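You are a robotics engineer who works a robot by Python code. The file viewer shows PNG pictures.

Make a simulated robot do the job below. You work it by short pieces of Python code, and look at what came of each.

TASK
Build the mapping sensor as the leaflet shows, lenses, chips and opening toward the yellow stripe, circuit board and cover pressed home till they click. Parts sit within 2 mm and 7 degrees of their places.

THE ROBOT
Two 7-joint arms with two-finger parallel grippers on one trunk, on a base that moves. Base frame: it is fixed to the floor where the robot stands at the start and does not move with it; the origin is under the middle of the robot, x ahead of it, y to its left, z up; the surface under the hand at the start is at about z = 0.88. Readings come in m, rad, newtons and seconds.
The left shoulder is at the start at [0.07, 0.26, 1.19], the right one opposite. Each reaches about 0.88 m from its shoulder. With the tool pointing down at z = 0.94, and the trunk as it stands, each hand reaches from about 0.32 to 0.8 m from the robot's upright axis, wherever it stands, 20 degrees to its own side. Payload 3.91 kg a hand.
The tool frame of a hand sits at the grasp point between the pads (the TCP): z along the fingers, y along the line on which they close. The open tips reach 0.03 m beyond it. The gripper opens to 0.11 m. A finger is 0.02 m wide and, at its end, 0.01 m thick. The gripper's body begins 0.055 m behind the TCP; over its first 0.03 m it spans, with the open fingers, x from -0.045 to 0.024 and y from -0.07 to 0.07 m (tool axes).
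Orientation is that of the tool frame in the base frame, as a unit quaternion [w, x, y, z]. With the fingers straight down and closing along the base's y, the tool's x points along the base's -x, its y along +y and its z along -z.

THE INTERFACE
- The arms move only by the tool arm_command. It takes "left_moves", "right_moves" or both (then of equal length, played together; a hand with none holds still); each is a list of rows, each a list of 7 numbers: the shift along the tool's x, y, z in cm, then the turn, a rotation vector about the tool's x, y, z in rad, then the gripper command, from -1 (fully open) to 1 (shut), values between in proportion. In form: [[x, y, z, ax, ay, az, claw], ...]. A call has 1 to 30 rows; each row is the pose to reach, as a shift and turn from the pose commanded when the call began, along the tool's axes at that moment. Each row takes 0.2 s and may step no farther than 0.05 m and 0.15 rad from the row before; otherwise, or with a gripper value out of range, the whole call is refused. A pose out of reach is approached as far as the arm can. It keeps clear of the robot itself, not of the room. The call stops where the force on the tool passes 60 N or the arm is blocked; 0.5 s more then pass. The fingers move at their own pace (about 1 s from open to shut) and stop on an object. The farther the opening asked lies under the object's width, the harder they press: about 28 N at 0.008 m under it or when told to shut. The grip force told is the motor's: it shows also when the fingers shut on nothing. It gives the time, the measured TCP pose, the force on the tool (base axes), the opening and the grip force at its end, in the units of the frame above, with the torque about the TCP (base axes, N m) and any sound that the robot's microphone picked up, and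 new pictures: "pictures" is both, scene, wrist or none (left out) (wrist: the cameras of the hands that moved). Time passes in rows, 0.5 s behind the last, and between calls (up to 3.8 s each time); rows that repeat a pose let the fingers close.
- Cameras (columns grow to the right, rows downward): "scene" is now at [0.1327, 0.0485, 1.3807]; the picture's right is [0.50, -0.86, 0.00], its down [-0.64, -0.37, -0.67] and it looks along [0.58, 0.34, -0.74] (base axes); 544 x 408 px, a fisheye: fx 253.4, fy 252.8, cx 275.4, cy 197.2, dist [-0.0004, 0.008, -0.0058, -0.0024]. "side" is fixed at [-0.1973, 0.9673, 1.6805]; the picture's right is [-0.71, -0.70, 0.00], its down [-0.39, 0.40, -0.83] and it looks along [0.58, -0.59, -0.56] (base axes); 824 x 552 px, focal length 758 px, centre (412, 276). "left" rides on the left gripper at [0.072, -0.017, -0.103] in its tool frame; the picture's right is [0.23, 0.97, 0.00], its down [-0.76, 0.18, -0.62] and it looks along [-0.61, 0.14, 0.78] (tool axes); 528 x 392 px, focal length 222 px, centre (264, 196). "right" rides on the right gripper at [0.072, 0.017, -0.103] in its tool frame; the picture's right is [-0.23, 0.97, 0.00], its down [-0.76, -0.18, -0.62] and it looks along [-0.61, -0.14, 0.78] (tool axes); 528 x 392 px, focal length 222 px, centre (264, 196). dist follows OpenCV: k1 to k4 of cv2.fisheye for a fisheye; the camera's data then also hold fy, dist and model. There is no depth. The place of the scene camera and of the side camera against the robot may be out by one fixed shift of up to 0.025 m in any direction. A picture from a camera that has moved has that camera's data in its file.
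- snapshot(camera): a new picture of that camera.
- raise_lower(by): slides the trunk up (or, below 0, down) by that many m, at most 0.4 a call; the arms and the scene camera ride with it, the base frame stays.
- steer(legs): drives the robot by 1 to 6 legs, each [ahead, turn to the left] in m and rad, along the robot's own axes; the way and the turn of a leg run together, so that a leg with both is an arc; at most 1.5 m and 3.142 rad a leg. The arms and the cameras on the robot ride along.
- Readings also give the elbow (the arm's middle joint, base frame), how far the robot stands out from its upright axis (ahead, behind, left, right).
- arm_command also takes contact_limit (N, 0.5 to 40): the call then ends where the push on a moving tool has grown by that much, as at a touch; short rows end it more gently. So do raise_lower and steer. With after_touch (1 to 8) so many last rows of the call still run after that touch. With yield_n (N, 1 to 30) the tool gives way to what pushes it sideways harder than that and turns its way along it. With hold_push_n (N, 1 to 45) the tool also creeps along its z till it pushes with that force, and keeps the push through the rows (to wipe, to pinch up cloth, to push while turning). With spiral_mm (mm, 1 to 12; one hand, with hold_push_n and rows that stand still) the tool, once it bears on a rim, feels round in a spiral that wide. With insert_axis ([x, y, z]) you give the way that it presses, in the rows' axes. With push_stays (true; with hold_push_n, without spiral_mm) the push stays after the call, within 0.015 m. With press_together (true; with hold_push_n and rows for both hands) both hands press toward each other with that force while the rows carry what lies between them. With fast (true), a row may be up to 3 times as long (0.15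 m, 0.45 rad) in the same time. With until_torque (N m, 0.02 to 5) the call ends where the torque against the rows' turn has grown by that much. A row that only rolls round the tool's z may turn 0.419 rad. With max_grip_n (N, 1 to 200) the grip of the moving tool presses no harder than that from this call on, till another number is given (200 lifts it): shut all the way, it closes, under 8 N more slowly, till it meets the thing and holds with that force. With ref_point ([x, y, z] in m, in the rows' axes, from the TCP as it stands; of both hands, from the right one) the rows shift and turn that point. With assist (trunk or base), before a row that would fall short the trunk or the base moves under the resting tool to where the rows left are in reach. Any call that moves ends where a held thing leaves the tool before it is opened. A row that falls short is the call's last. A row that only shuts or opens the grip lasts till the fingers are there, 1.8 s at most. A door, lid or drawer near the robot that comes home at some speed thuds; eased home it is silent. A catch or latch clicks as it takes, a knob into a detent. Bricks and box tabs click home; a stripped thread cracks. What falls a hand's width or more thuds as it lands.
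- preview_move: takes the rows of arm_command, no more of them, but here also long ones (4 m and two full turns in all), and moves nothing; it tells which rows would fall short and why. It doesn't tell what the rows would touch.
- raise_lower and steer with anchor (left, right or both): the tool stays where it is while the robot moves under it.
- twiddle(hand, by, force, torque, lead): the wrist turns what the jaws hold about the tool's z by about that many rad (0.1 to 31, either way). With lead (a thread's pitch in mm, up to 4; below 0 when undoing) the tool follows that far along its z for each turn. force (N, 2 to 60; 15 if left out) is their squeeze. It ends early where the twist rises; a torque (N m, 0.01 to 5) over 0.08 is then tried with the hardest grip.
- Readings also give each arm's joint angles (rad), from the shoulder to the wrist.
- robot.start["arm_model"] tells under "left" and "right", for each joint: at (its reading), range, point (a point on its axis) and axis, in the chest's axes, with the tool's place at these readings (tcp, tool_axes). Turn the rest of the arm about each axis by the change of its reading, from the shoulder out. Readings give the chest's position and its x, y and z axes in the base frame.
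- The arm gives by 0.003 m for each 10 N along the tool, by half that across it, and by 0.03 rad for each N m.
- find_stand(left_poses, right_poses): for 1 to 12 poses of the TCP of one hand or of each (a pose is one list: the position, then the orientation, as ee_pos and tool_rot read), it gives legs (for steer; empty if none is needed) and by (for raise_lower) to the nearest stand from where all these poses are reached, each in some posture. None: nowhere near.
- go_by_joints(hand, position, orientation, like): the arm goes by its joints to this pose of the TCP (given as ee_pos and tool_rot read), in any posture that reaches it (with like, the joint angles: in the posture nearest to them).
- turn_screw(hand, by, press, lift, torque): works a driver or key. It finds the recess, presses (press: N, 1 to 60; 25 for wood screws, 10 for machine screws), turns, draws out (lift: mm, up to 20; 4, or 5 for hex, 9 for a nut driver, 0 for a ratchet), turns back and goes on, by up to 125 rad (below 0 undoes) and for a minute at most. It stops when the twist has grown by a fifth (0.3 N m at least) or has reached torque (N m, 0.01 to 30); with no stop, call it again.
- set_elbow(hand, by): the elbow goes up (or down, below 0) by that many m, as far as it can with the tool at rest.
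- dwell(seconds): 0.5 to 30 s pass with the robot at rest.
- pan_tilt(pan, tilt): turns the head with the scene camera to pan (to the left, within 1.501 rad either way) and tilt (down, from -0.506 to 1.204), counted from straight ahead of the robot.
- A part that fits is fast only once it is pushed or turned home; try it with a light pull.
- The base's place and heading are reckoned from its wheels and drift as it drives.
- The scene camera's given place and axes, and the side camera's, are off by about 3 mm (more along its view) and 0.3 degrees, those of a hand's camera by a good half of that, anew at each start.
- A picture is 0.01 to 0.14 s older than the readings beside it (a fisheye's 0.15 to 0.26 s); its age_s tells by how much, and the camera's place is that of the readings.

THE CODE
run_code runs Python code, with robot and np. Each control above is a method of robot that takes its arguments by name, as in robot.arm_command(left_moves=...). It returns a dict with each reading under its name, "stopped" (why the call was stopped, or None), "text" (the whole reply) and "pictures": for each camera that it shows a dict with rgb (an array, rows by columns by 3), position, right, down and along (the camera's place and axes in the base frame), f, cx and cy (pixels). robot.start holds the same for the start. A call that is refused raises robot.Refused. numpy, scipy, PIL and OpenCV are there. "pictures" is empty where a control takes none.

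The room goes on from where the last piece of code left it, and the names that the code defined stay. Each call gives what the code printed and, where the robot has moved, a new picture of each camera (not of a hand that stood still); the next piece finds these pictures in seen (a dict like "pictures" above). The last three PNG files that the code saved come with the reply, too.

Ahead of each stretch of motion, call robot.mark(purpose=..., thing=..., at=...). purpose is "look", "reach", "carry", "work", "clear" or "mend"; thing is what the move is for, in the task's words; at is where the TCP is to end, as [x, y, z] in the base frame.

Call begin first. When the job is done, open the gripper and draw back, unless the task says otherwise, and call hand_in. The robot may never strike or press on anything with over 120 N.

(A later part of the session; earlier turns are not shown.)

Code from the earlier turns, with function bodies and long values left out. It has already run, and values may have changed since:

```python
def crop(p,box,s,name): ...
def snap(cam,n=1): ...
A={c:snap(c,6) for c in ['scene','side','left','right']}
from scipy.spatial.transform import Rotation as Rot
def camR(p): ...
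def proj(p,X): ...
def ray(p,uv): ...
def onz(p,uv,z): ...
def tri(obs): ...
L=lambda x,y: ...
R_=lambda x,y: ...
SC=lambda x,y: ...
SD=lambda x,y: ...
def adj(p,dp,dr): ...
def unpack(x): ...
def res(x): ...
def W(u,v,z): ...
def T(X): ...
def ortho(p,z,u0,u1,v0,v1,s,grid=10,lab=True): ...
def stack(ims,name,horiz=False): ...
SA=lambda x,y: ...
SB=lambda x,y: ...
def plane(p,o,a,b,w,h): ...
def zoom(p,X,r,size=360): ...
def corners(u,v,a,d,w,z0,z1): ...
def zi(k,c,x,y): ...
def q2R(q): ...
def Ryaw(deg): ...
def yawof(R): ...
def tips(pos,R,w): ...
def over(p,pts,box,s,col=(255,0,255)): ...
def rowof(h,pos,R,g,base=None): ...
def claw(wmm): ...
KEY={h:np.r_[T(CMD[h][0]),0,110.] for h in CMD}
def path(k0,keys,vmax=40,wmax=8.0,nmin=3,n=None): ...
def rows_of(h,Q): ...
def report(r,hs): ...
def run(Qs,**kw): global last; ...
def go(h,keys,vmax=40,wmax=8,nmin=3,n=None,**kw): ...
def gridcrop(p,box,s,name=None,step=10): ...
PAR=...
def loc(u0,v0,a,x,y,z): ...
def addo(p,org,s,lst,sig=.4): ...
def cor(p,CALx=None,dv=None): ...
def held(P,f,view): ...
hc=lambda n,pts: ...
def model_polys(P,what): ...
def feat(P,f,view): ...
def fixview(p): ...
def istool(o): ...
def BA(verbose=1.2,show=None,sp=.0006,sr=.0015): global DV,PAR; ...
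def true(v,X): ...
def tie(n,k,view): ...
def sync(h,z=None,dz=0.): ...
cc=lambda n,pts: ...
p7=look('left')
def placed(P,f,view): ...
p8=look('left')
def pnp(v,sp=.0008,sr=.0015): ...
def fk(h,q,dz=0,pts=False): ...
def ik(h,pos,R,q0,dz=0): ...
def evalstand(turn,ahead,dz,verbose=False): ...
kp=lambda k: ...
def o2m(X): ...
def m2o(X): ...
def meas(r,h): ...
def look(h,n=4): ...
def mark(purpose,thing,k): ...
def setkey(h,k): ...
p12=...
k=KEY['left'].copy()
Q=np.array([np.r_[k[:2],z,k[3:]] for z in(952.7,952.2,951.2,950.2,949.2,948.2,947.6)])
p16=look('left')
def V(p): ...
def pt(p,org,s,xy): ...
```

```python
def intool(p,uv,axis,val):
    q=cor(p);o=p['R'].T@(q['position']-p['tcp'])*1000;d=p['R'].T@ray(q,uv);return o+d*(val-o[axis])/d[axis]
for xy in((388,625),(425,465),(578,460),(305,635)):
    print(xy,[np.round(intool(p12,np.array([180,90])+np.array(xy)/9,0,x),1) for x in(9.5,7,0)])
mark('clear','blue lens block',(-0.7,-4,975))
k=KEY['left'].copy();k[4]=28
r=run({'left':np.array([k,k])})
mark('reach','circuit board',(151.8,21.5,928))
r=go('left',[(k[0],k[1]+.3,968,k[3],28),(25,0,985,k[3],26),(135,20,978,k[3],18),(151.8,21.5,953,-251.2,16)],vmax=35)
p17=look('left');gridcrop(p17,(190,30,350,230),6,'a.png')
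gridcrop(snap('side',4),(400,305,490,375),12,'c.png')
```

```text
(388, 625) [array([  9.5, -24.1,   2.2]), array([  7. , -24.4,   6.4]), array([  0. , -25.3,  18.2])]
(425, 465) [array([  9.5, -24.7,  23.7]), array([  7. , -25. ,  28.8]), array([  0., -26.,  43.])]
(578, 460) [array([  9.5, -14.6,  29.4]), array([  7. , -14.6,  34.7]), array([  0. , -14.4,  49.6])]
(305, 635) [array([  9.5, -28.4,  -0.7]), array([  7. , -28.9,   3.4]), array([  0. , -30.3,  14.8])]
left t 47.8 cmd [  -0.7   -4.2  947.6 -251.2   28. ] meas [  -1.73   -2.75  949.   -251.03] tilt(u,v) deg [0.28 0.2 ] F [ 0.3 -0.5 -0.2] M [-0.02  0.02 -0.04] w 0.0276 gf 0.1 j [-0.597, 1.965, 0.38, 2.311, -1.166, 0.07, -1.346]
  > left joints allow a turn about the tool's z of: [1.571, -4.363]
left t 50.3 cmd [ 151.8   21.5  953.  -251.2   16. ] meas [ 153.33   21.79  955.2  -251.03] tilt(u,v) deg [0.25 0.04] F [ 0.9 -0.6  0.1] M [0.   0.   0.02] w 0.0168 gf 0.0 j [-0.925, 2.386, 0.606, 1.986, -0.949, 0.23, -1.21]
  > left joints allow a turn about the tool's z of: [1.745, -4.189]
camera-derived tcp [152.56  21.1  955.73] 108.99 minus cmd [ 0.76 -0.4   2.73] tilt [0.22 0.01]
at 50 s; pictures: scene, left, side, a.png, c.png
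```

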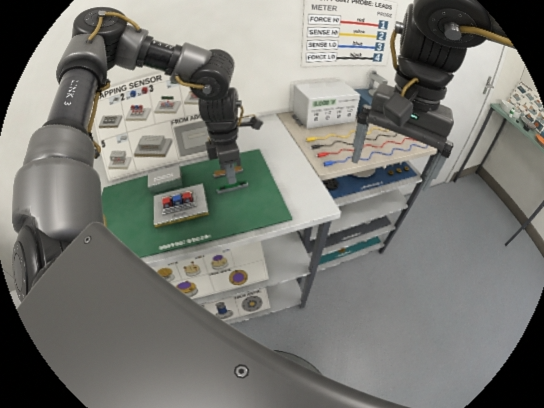

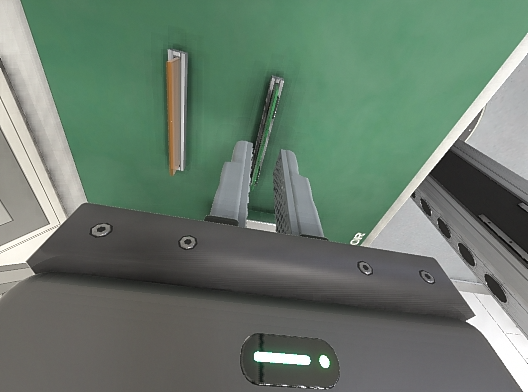

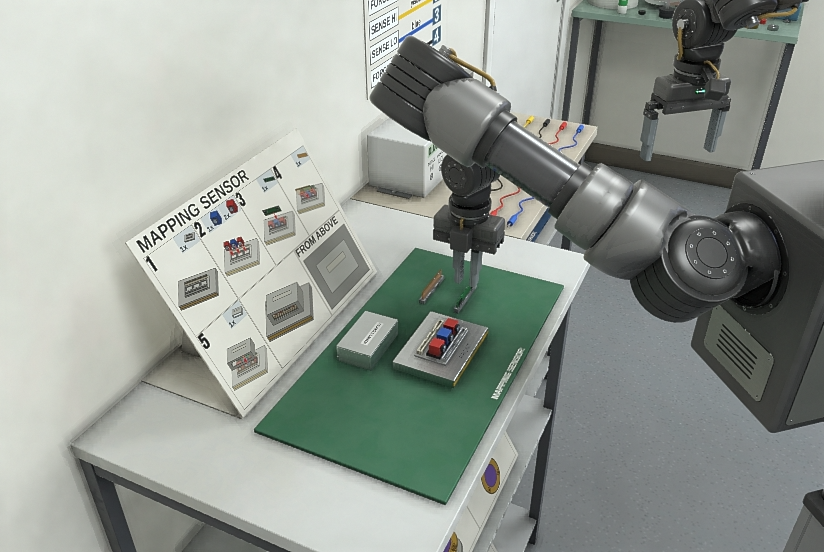

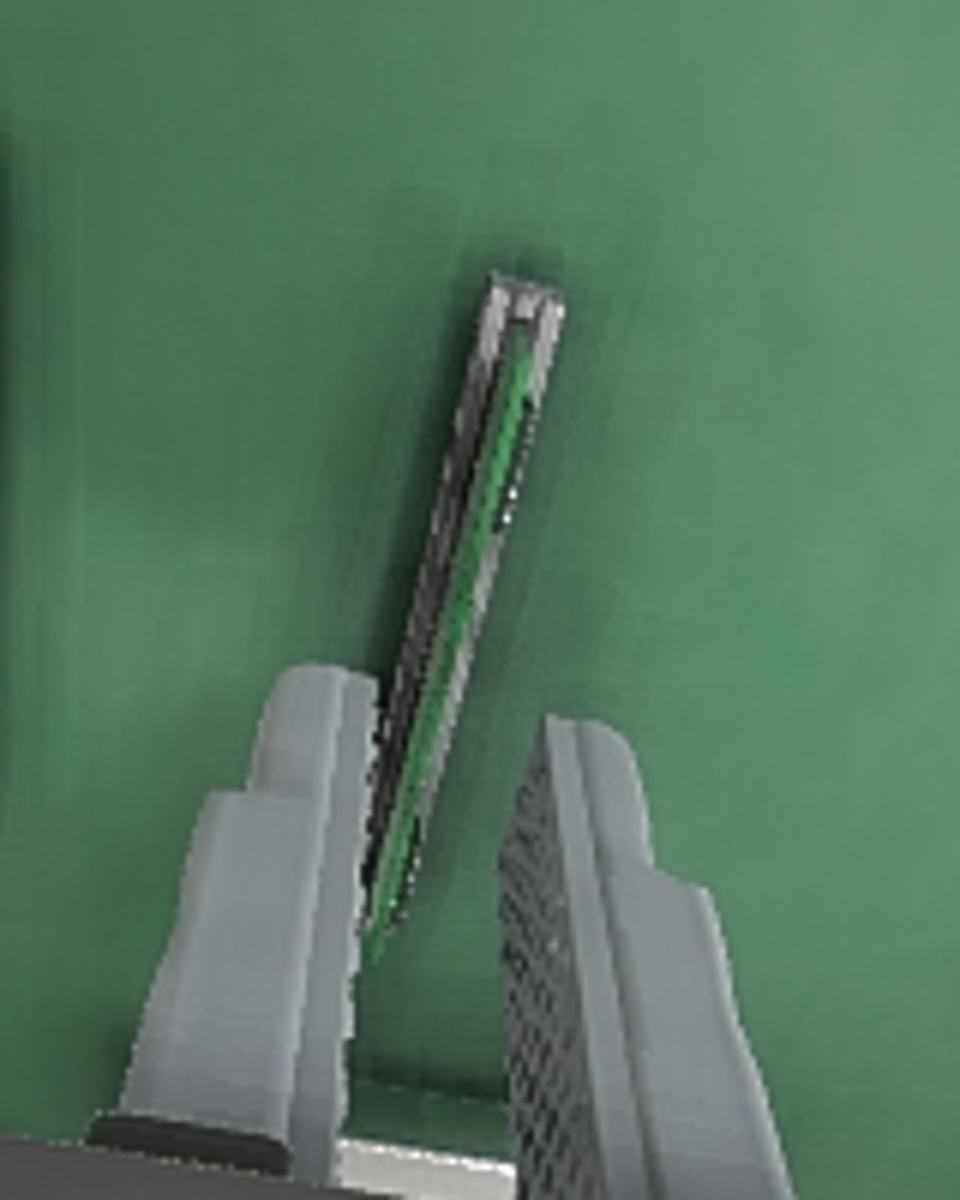

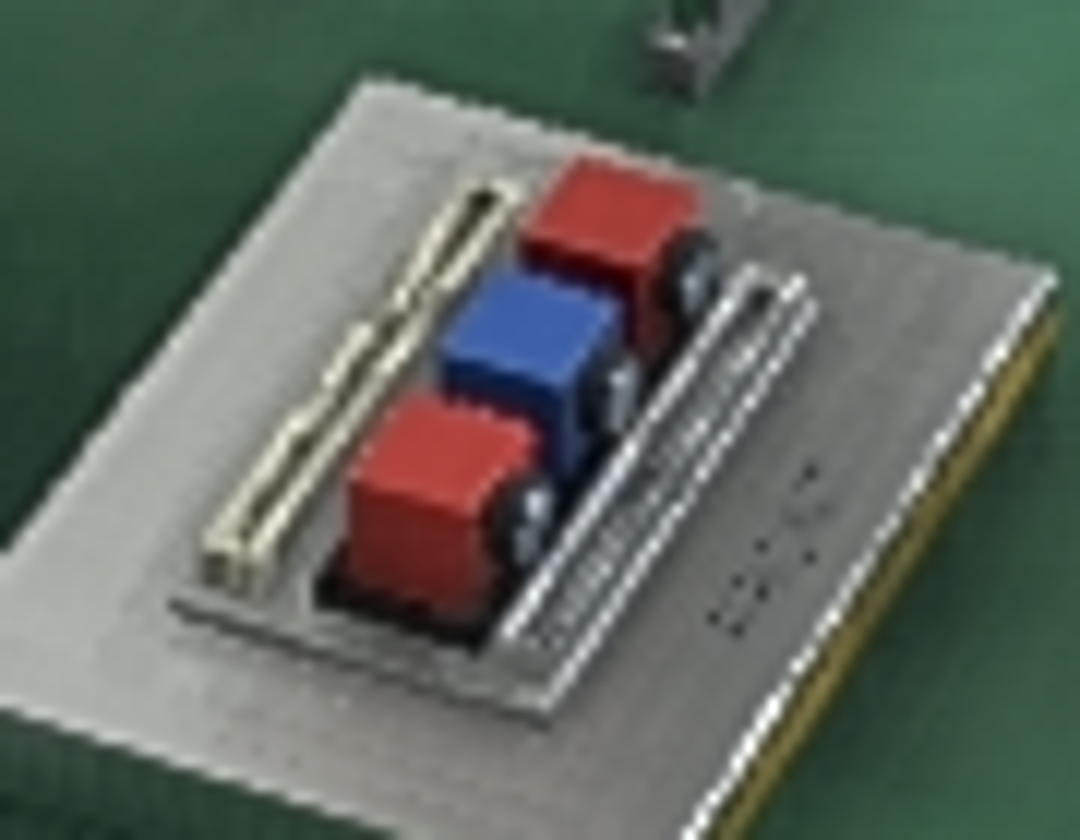

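```python
p17b=snap('left',10);p17['rgb']=p17b['rgb']
stack([gridcrop(p17,(258,68,298,118),12),gridcrop(p17,(238,155,278,205),12)],'a.png',True)
stack([gridcrop(p17,(157,40,197,90),12),gridcrop(p17,(157,135,197,185),12)],'b.png',True)
stack([ortho(V(p17),910,100,205,8,35,12,5),ortho(V(p17),897.6,100,205,8,35,12,5),ortho(V(p17),909.5,100,205,73,100,12,5)],'c.png')
```

```text
at 50 s; pictures: a.png, b.png, c.png
```

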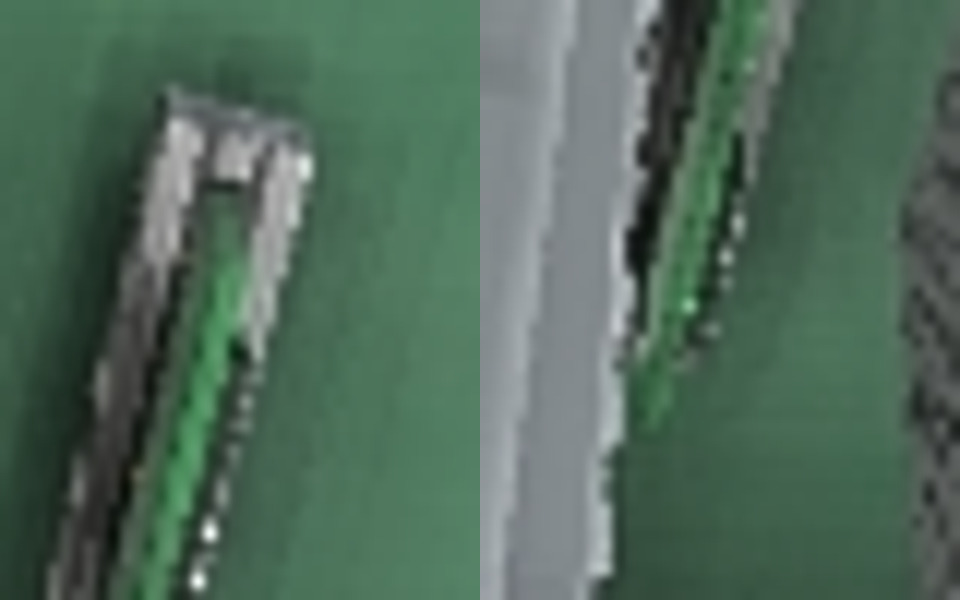

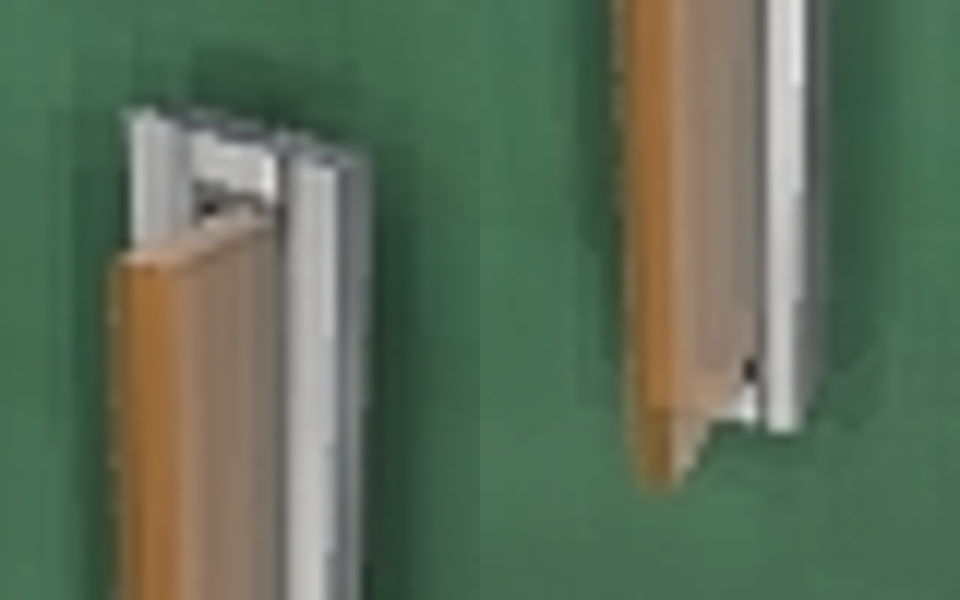

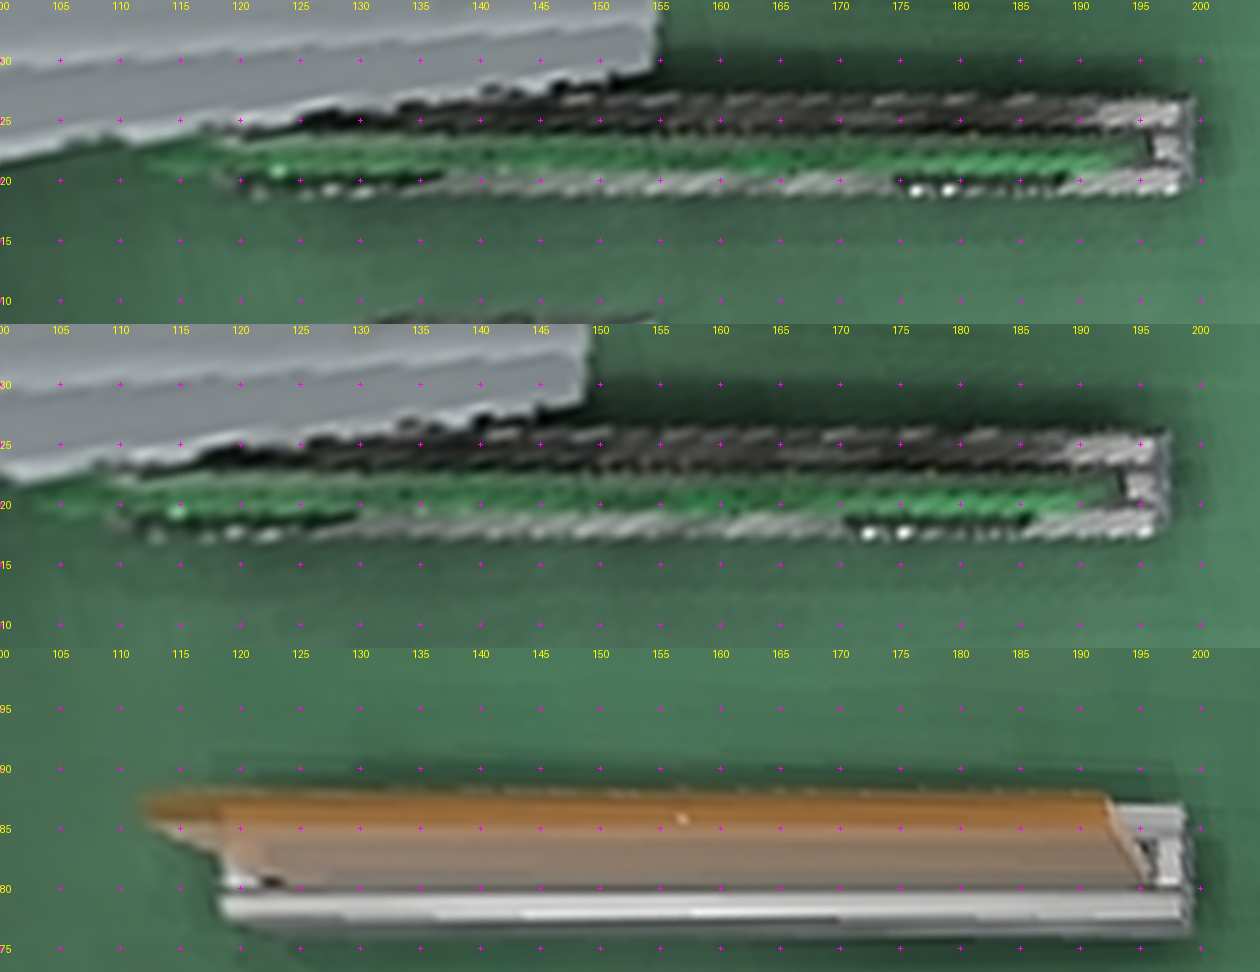

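```python
k=KEY['left'].copy();k[:3]+=[0.2,0.4,-25.2];k[4]=12
Q=path(KEY['left'],[k],vmax=9);k2=k.copy();k2[4]=0
r=run({'left':np.vstack([Q,k,k2,k2])},max_grip_n=200)
p18=look('left',8);gridcrop(p18,(210,60,330,230),7,'a.png')
stack([ortho(V(p18),910,100,205,8,35,12,5),ortho(V(p18),897.6,100,205,8,35,12,5),ortho(V(p18),909.5,100,205,73,100,12,5)],'c.png')
```

```text
left t 52.4 cmd [ 152.    21.9  927.8 -251.2    0. ] meas [ 151.24   24.7   931.   -251.02] tilt(u,v) deg [ 0.23 -0.12] F [-0.  -0.9  0.1] M [-0.03  0.02 -0.04] w 0.0003 gf 28.0 j [-0.988, 2.389, 0.593, 1.972, -0.911, 0.183, -1.216]
  > left joints allow a turn about the tool's z of: [1.745, -4.189]
camera-derived tcp [152.07  21.59 930.05] 108.88 minus cmd [ 0.07 -0.31  2.25] tilt [0.2  0.01]
at 52 s; pictures: scene, left, side, a.png, c.png
```

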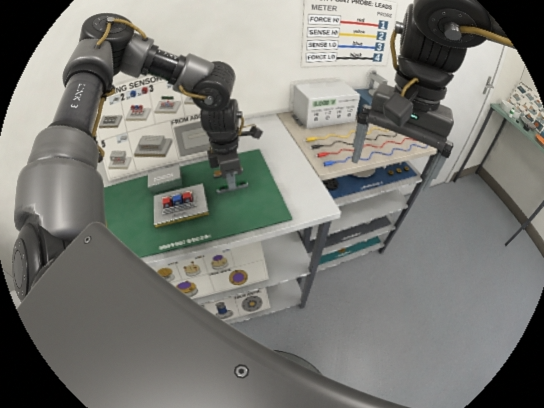

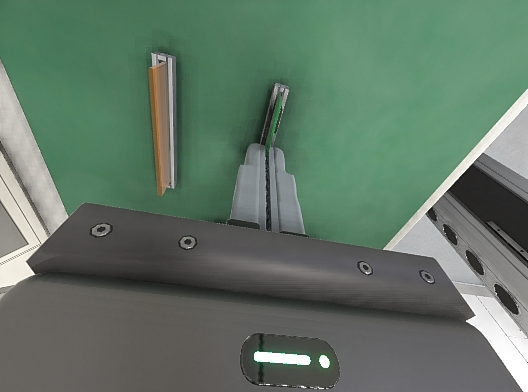

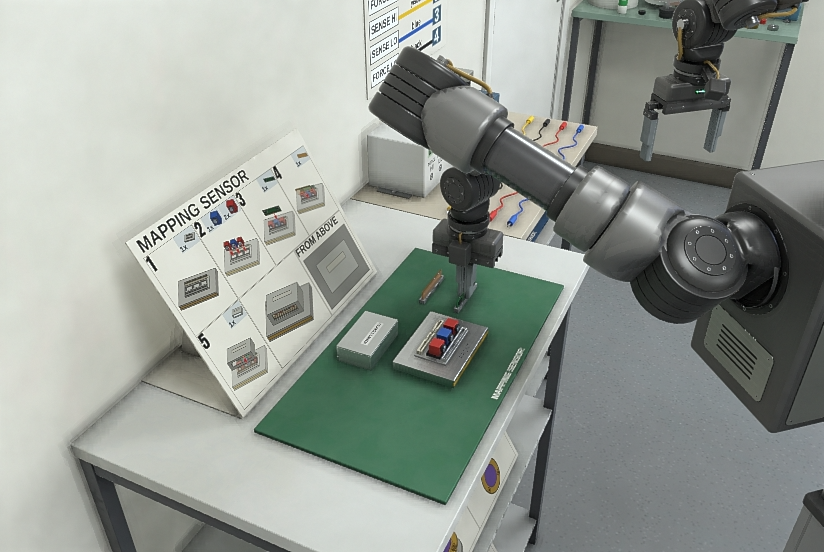

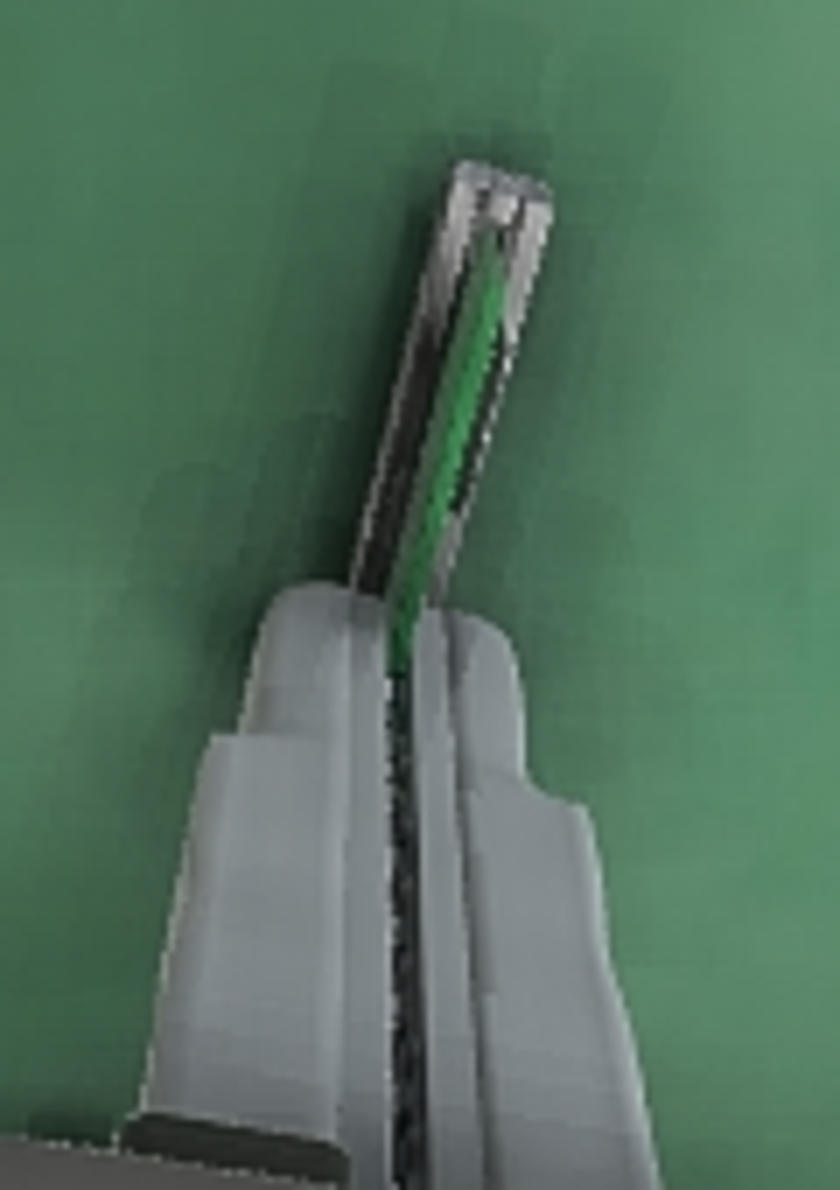

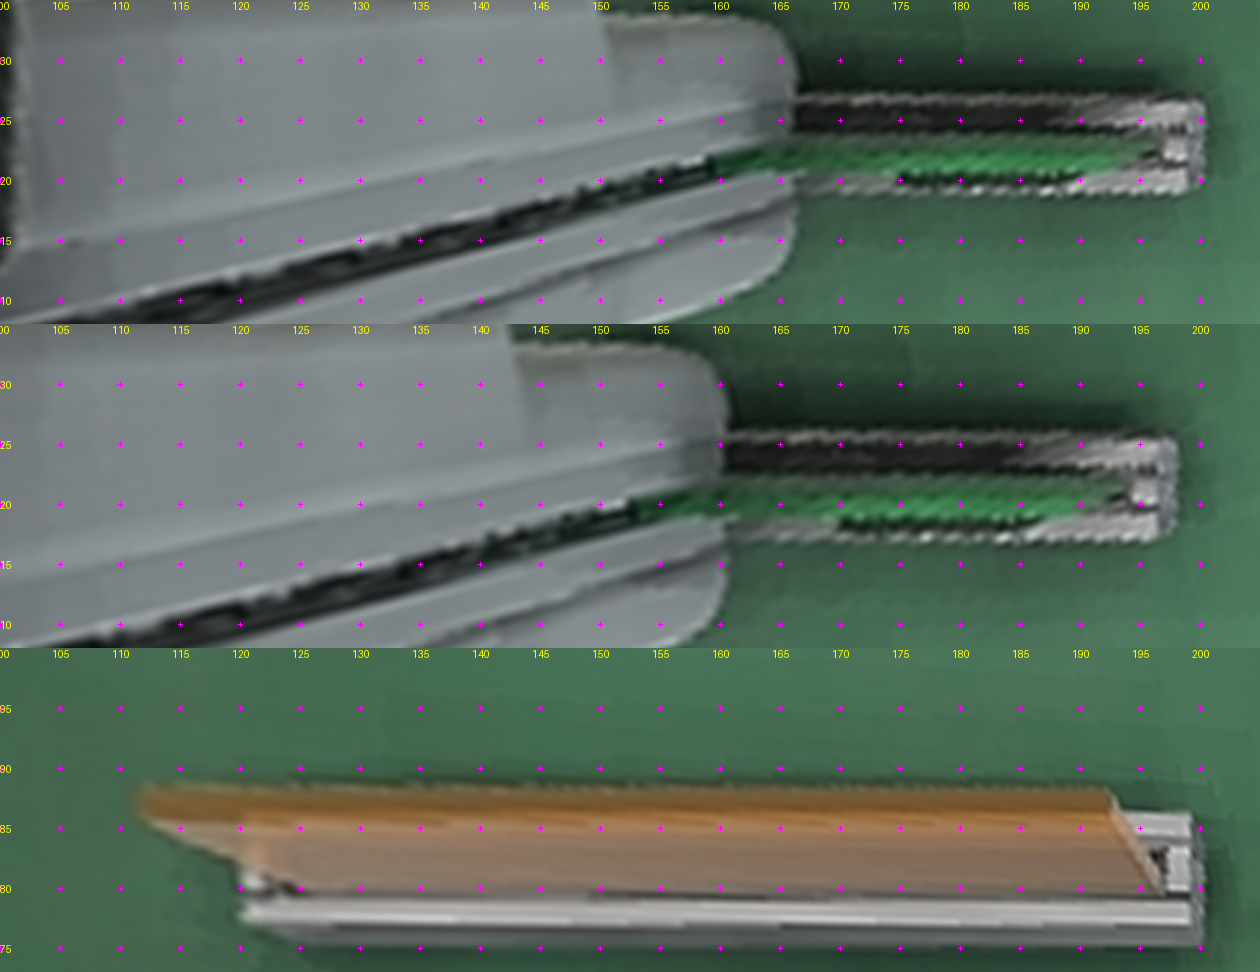

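```python
mark('carry','circuit board',(1.3,21.4,951))
k=KEY['left'].copy()
r=go('left',[(k[0],k[1],946,k[3],0),(135,21.8,972,k[3],0),(20,21.6,976,k[3],0),(1.3,21.4,960.5,-251.2,0)],vmax=28)
p19=look('left',8);gridcrop(p19,(200,30,410,230),6,'a.png')
stack([ortho(V(p19),917.1,-5,60,5,35,18,5),ortho(V(p19),921,-5,60,5,35,18,5)],'b.png')
gridcrop(snap('side',4),(400,300,490,375),12,'c.png')
```

```text
left t 55.2 cmd [   1.3   21.4  960.5 -251.2    0. ] meas [   2.58   23.75  961.1  -251.02] tilt(u,v) deg [ 0.23 -0.12] F [-0.3 -0.6  0.2] M [ 0.01  0.03 -0.02] w 0.0003 gf 28.2 j [-0.555, 1.984, 0.351, 2.211, -1.166, 0.14, -1.435]
  > left joints allow a turn about the tool's z of: [1.571, -4.363]
camera-derived tcp [  3.05  21.01 963.2 ] 109.07 minus cmd [ 1.75 -0.39  2.7 ] tilt [ 0.24 -0.04]
at 55 s; pictures: scene, left, side, a.png, b.png, c.png
```

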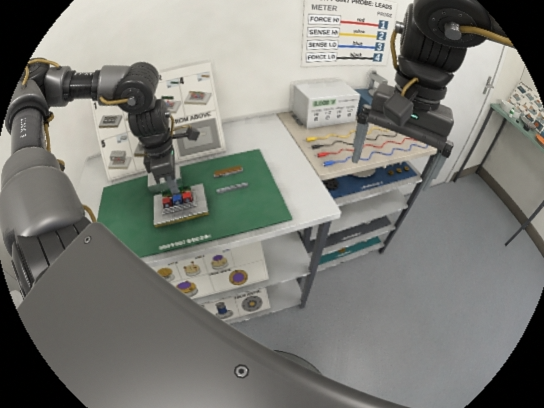

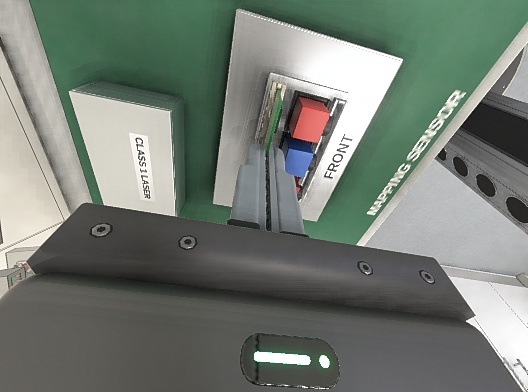

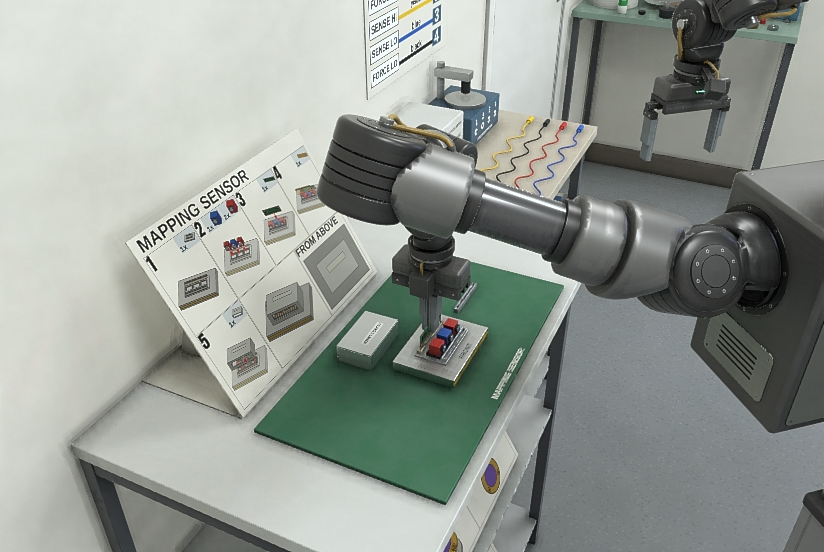

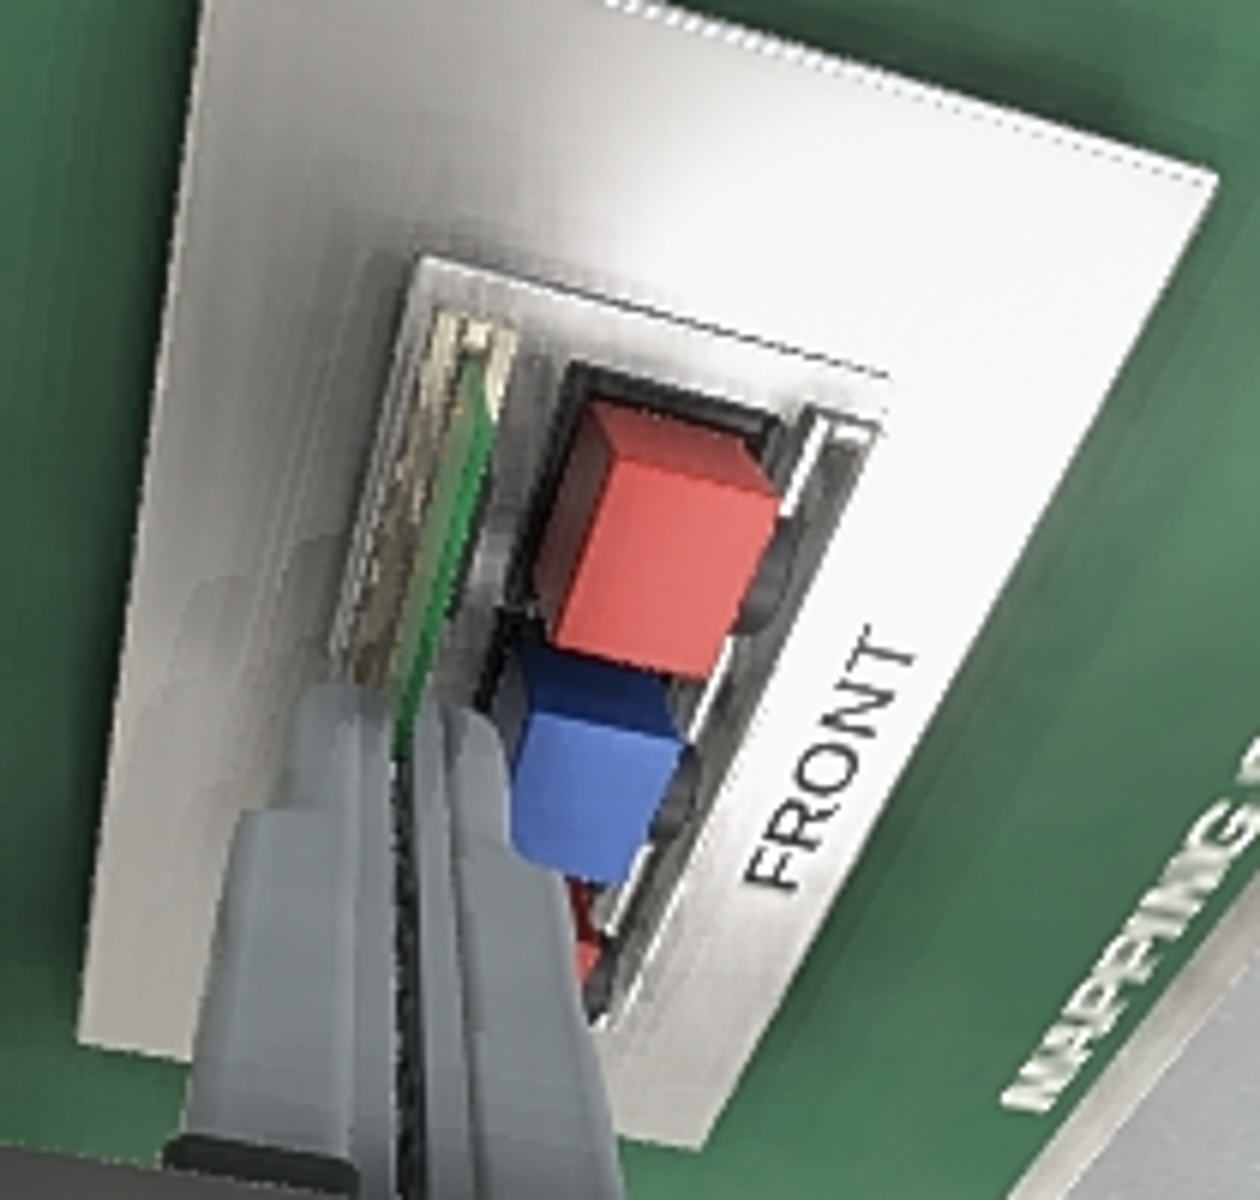

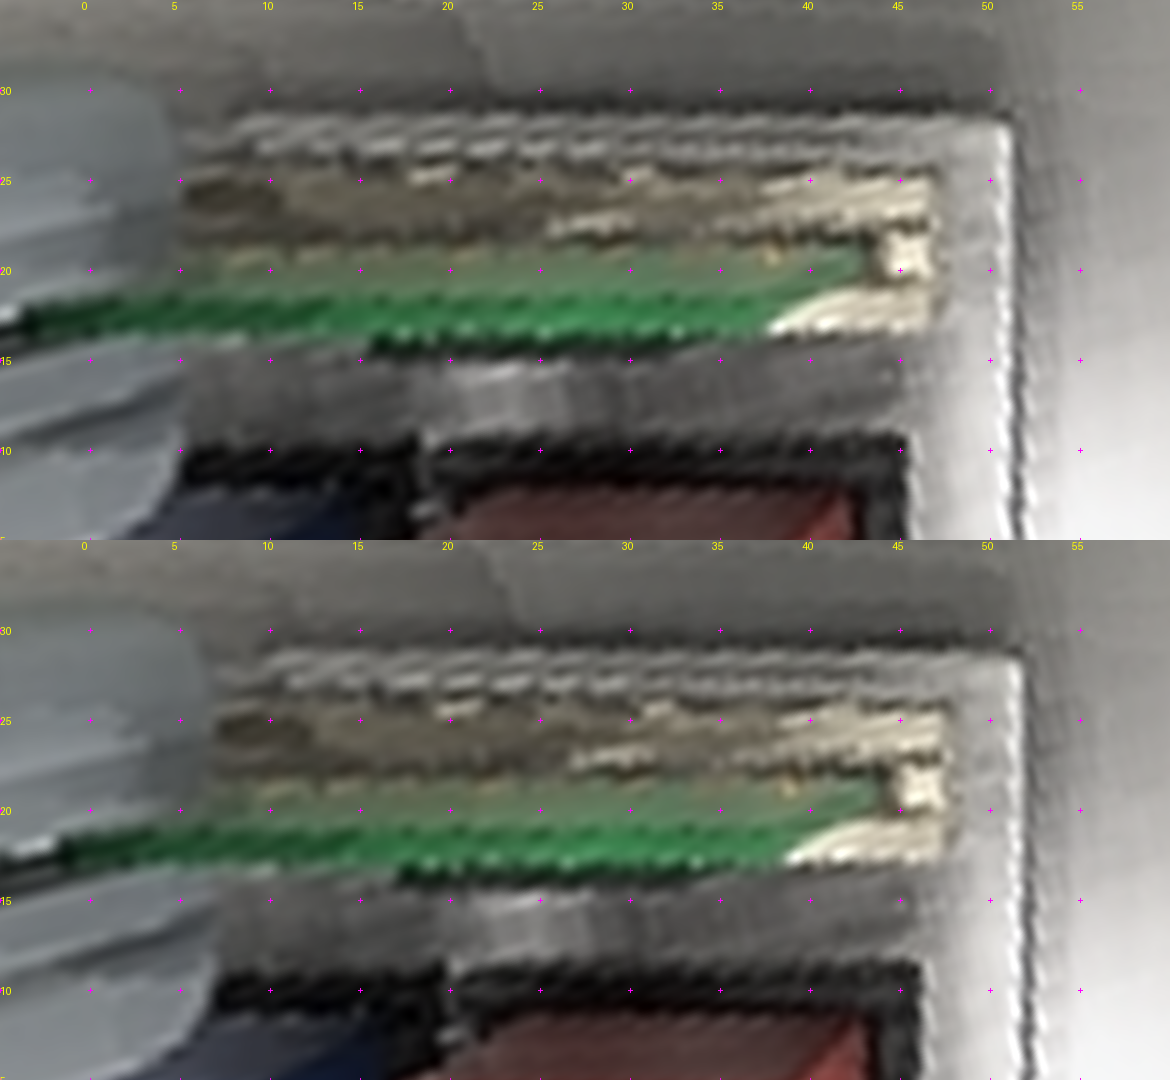

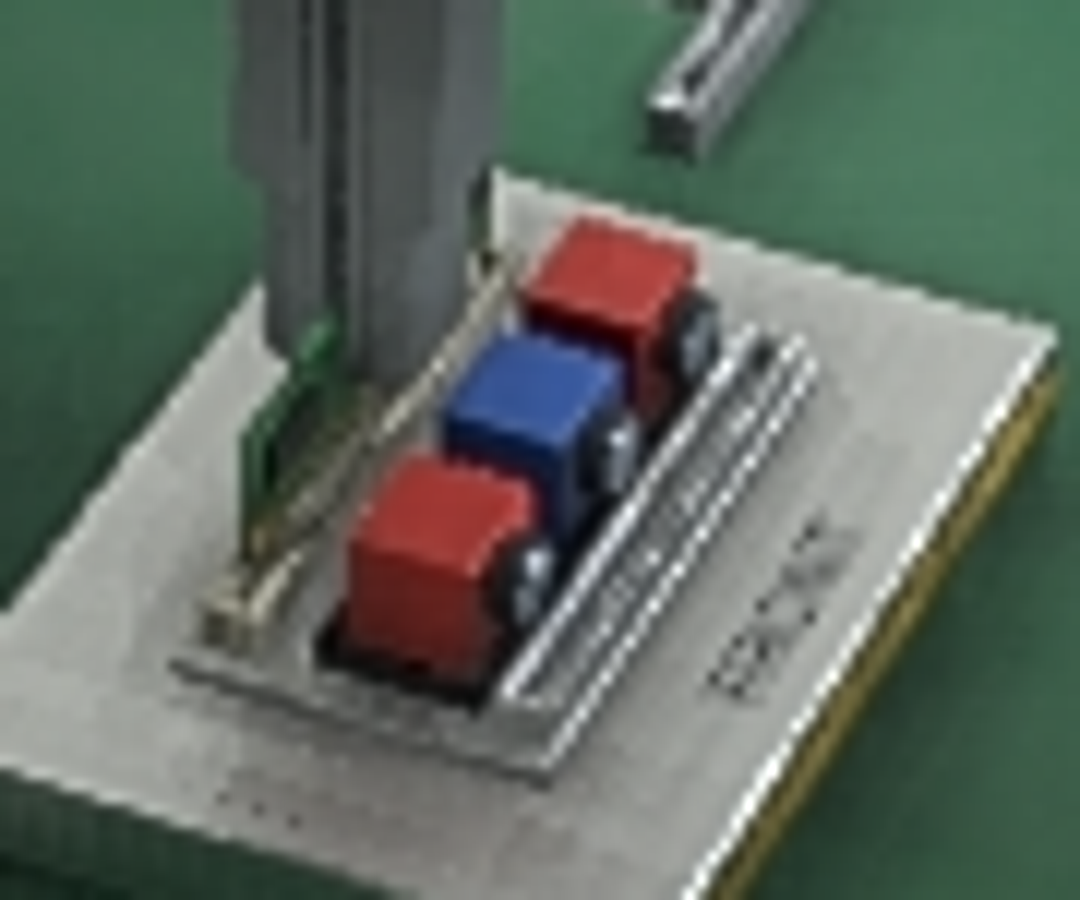

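```python
addo(p19,(200,30),6,[(('pl',1,-1),(1220,177)),(('pl',-1,1),(78,1041)),(('pl',-1,-1),(701,1151)),(('base',1,1,1),(421,257)),(('base',1,-1,1),(892,382)),(('sock',1,1,1),(440,311)),(('sock',1,-1,1),(517,329)),(('pko',1,1,0,1),(572,360)),(('pko',1,-1,0,1),(782,414)),(('fsock',1,1,1),(817,413)),(('fsock',1,-1,1),(882,431)),
 (('put',-1,1,1,'qB'),(611,455)),(('put',1,1,1,'qB'),(781,497)),(('put',1,-1,1,'qB'),(707,682)),(('put',-1,-1,1,'qB'),(551,645))])
addo(p19,(0,0),1,[(('pl',1,1),(237,9.5))],.7)
pnp(p19)
t=T(true(p19,p19['tcp']));print('want',1.3,PAR['pv']+PAR['sv'],'have',t,yawof(Rot.from_rotvec(p19['dv'][3:]).as_matrix()@p19['R']))
for xy,z in(((472,357),t[2]-41.5),((487,425),t[2]-20)):print(T(onz(V(p19),np.array([200,30])+np.array(xy)/6,z/1000)))
```

```text
pnp [ 0.03  1.04 -0.58 -0.34 -0.77 -1.38] rms 0.95 tcp [  2.11  21.53 962.57]
want 1.3 21.508481176837456 have [  2.114   21.5316 962.5692] 108.98881154213196
[ 43.3475  21.7842 921.0692]
[ 42.7772  21.4336 942.5692]
at 55 s; pictures: none, as the robot has not moved
```

```python
k=KEY['left'].copy();k[0]-=0.8;k[1]-=0.1;k[3]-=0.12
Q=np.array([np.r_[k[:2],z,k[3:]] for z in(960,959,957.8,956.5,955.2,954,952.8,951.6,950.4,949.4,948.6)])
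r=run({'left':Q},contact_limit=7)
p20=look('left',8);gridcrop(p20,(200,30,410,230),6,'a.png')
gridcrop(snap('side',4),(400,300,490,375),12,'c.png')
```

```text
left t 58.0 cmd [   0.5   21.3  948.6 -251.3    0. ] meas [   1.51   23.05  950.2  -251.03] tilt(u,v) deg [0.25 0.04] F [ 0.2 -0.1 -0.4] M [ 0.02 -0.02  0.01] w 0.0003 gf 27.9 j [-0.585, 1.983, 0.347, 2.208, -1.143, 0.113, -1.44]
STOPPED stopped in row 11 (left hand): the force on the tool changed by as much as was asked; the commanded pose now lies on the row's line, as far along as the tool got
  > left joints allow a turn about the tool's z of: [1.571, -4.363]
  > heard: snap
  > stopped in row 11 (left hand): the force on the tool changed by as much as was asked; the commanded pose now lies on the row's line, as far along as the tool got
camera-derived tcp [  2.63  21.68 953.03] 108.93 minus cmd [2.13 0.38 4.43] tilt [ 0.23 -0.06]
at 58 s; pictures: scene, left, side, a.png, c.png
```

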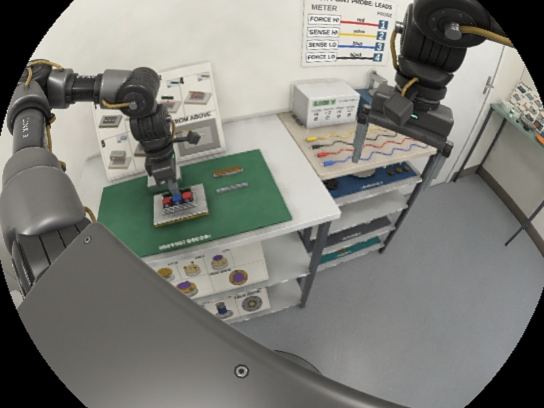

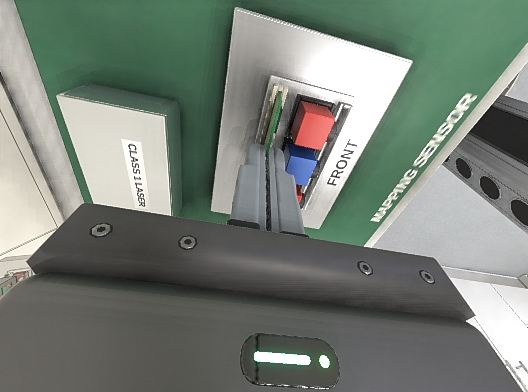

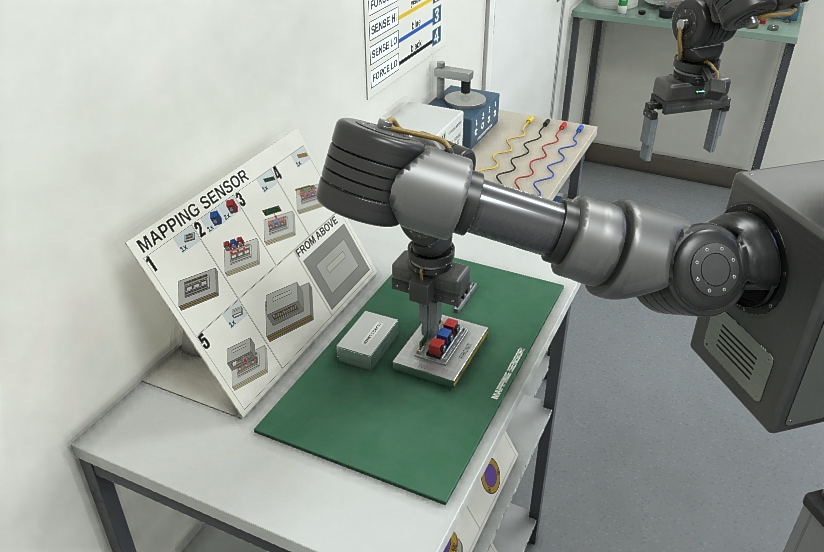

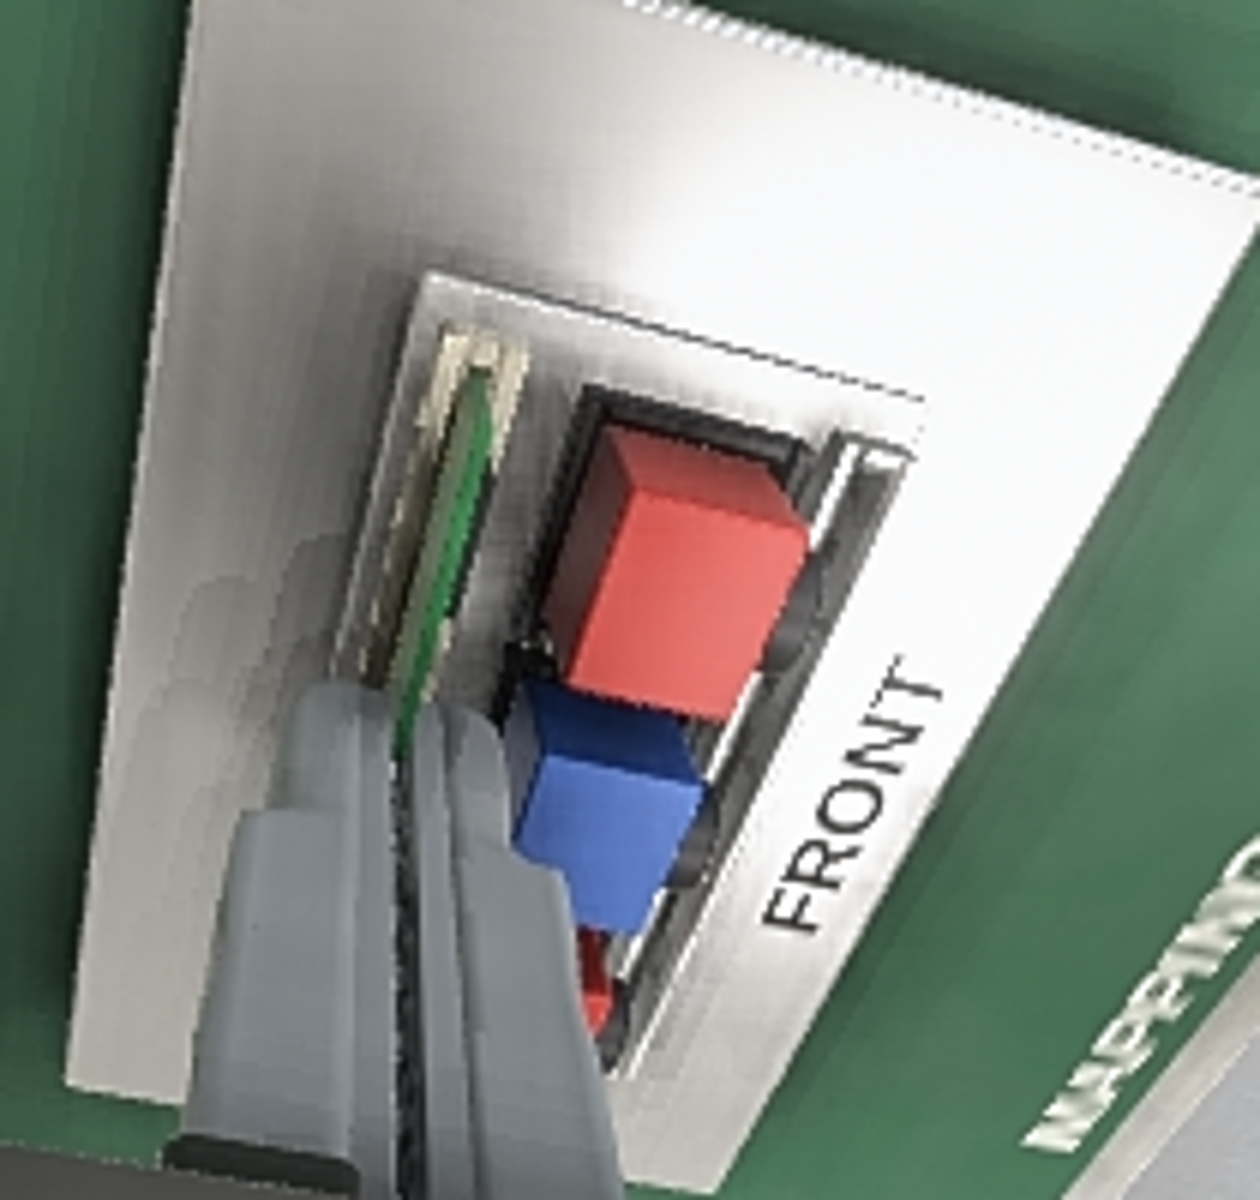

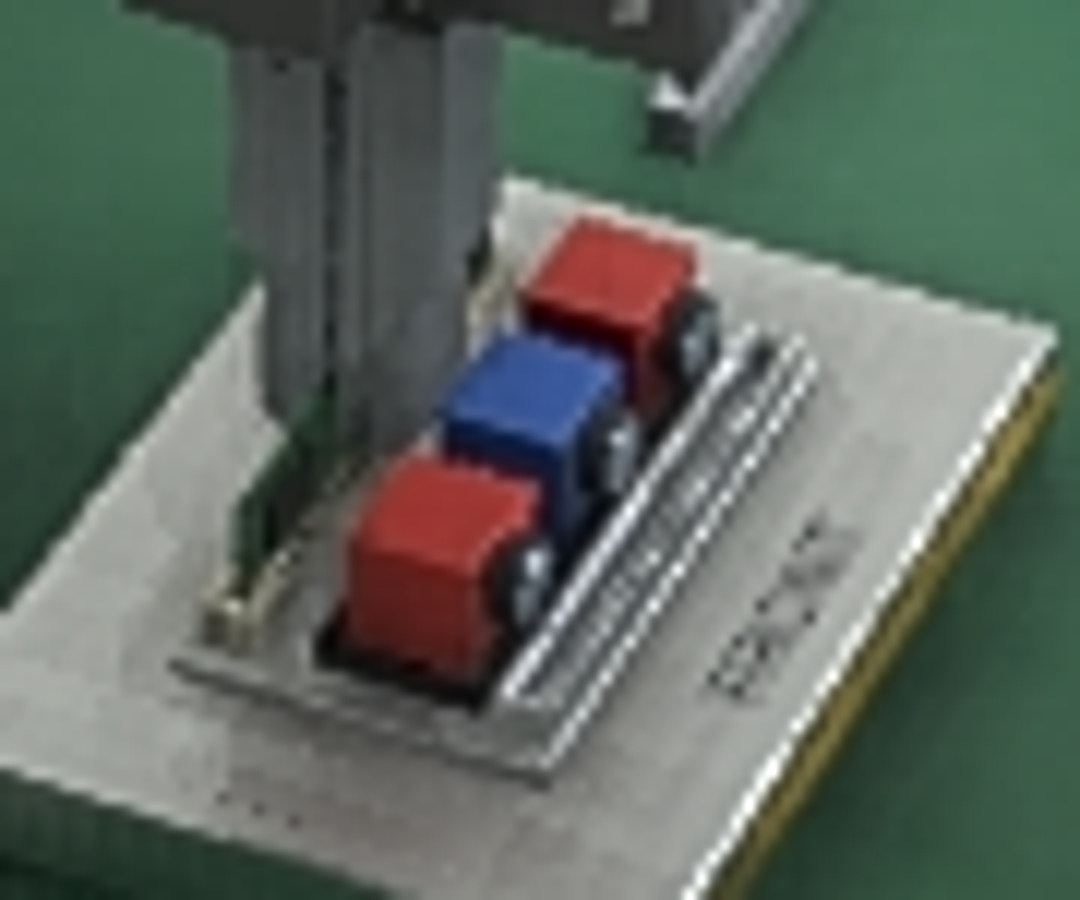

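```python
sync('left',950.3)
k=KEY['left'].copy();mark('work','circuit board',k)
zs=lambda k,zz:np.array([np.r_[k[:2],k[2]+z,k[3:]] for z in zz])
r=run({'left':zs(k,(-1,-2,-3,-3.5,-3.5,-3.5))})
r=run({'left':zs(k,(-2,-.6,0,.4,.8,1.1,1.1,1.1))})
p21=look('left',4);gridcrop(p21,(200,30,410,230),6,'a.png')
```

```text
left t 59.3 cmd [   0.5   21.3  946.8 -251.3    0. ] meas [   1.48   22.96  950.2  -251.03] tilt(u,v) deg [0.37 0.27] F [2.3 1.  7.3] M [ 0.02  0.   -0.04] w 0.0003 gf 28.1 j [-0.585, 1.979, 0.346, 2.208, -1.143, 0.108, -1.442]
  > left joints allow a turn about the tool's z of: [1.571, -4.363]
left t 61.0 cmd [   0.5   21.3  951.4 -251.3    0. ] meas [   1.48   22.96  950.2  -251.03] tilt(u,v) deg [0.41 0.01] F [ 4.8  3.3 -3.8] M [ 0.08 -0.05 -0.06] w 0.0003 gf 27.4 j [-0.578, 1.979, 0.344, 2.213, -1.147, 0.11, -1.438]
  > left joints allow a turn about the tool's z of: [1.571, -4.363]
camera-derived tcp [  2.49  21.62 953.01] 108.91 minus cmd [1.99 0.32 1.61] tilt [0.31 0.02]
at 61 s; pictures: scene, side, a.png
```

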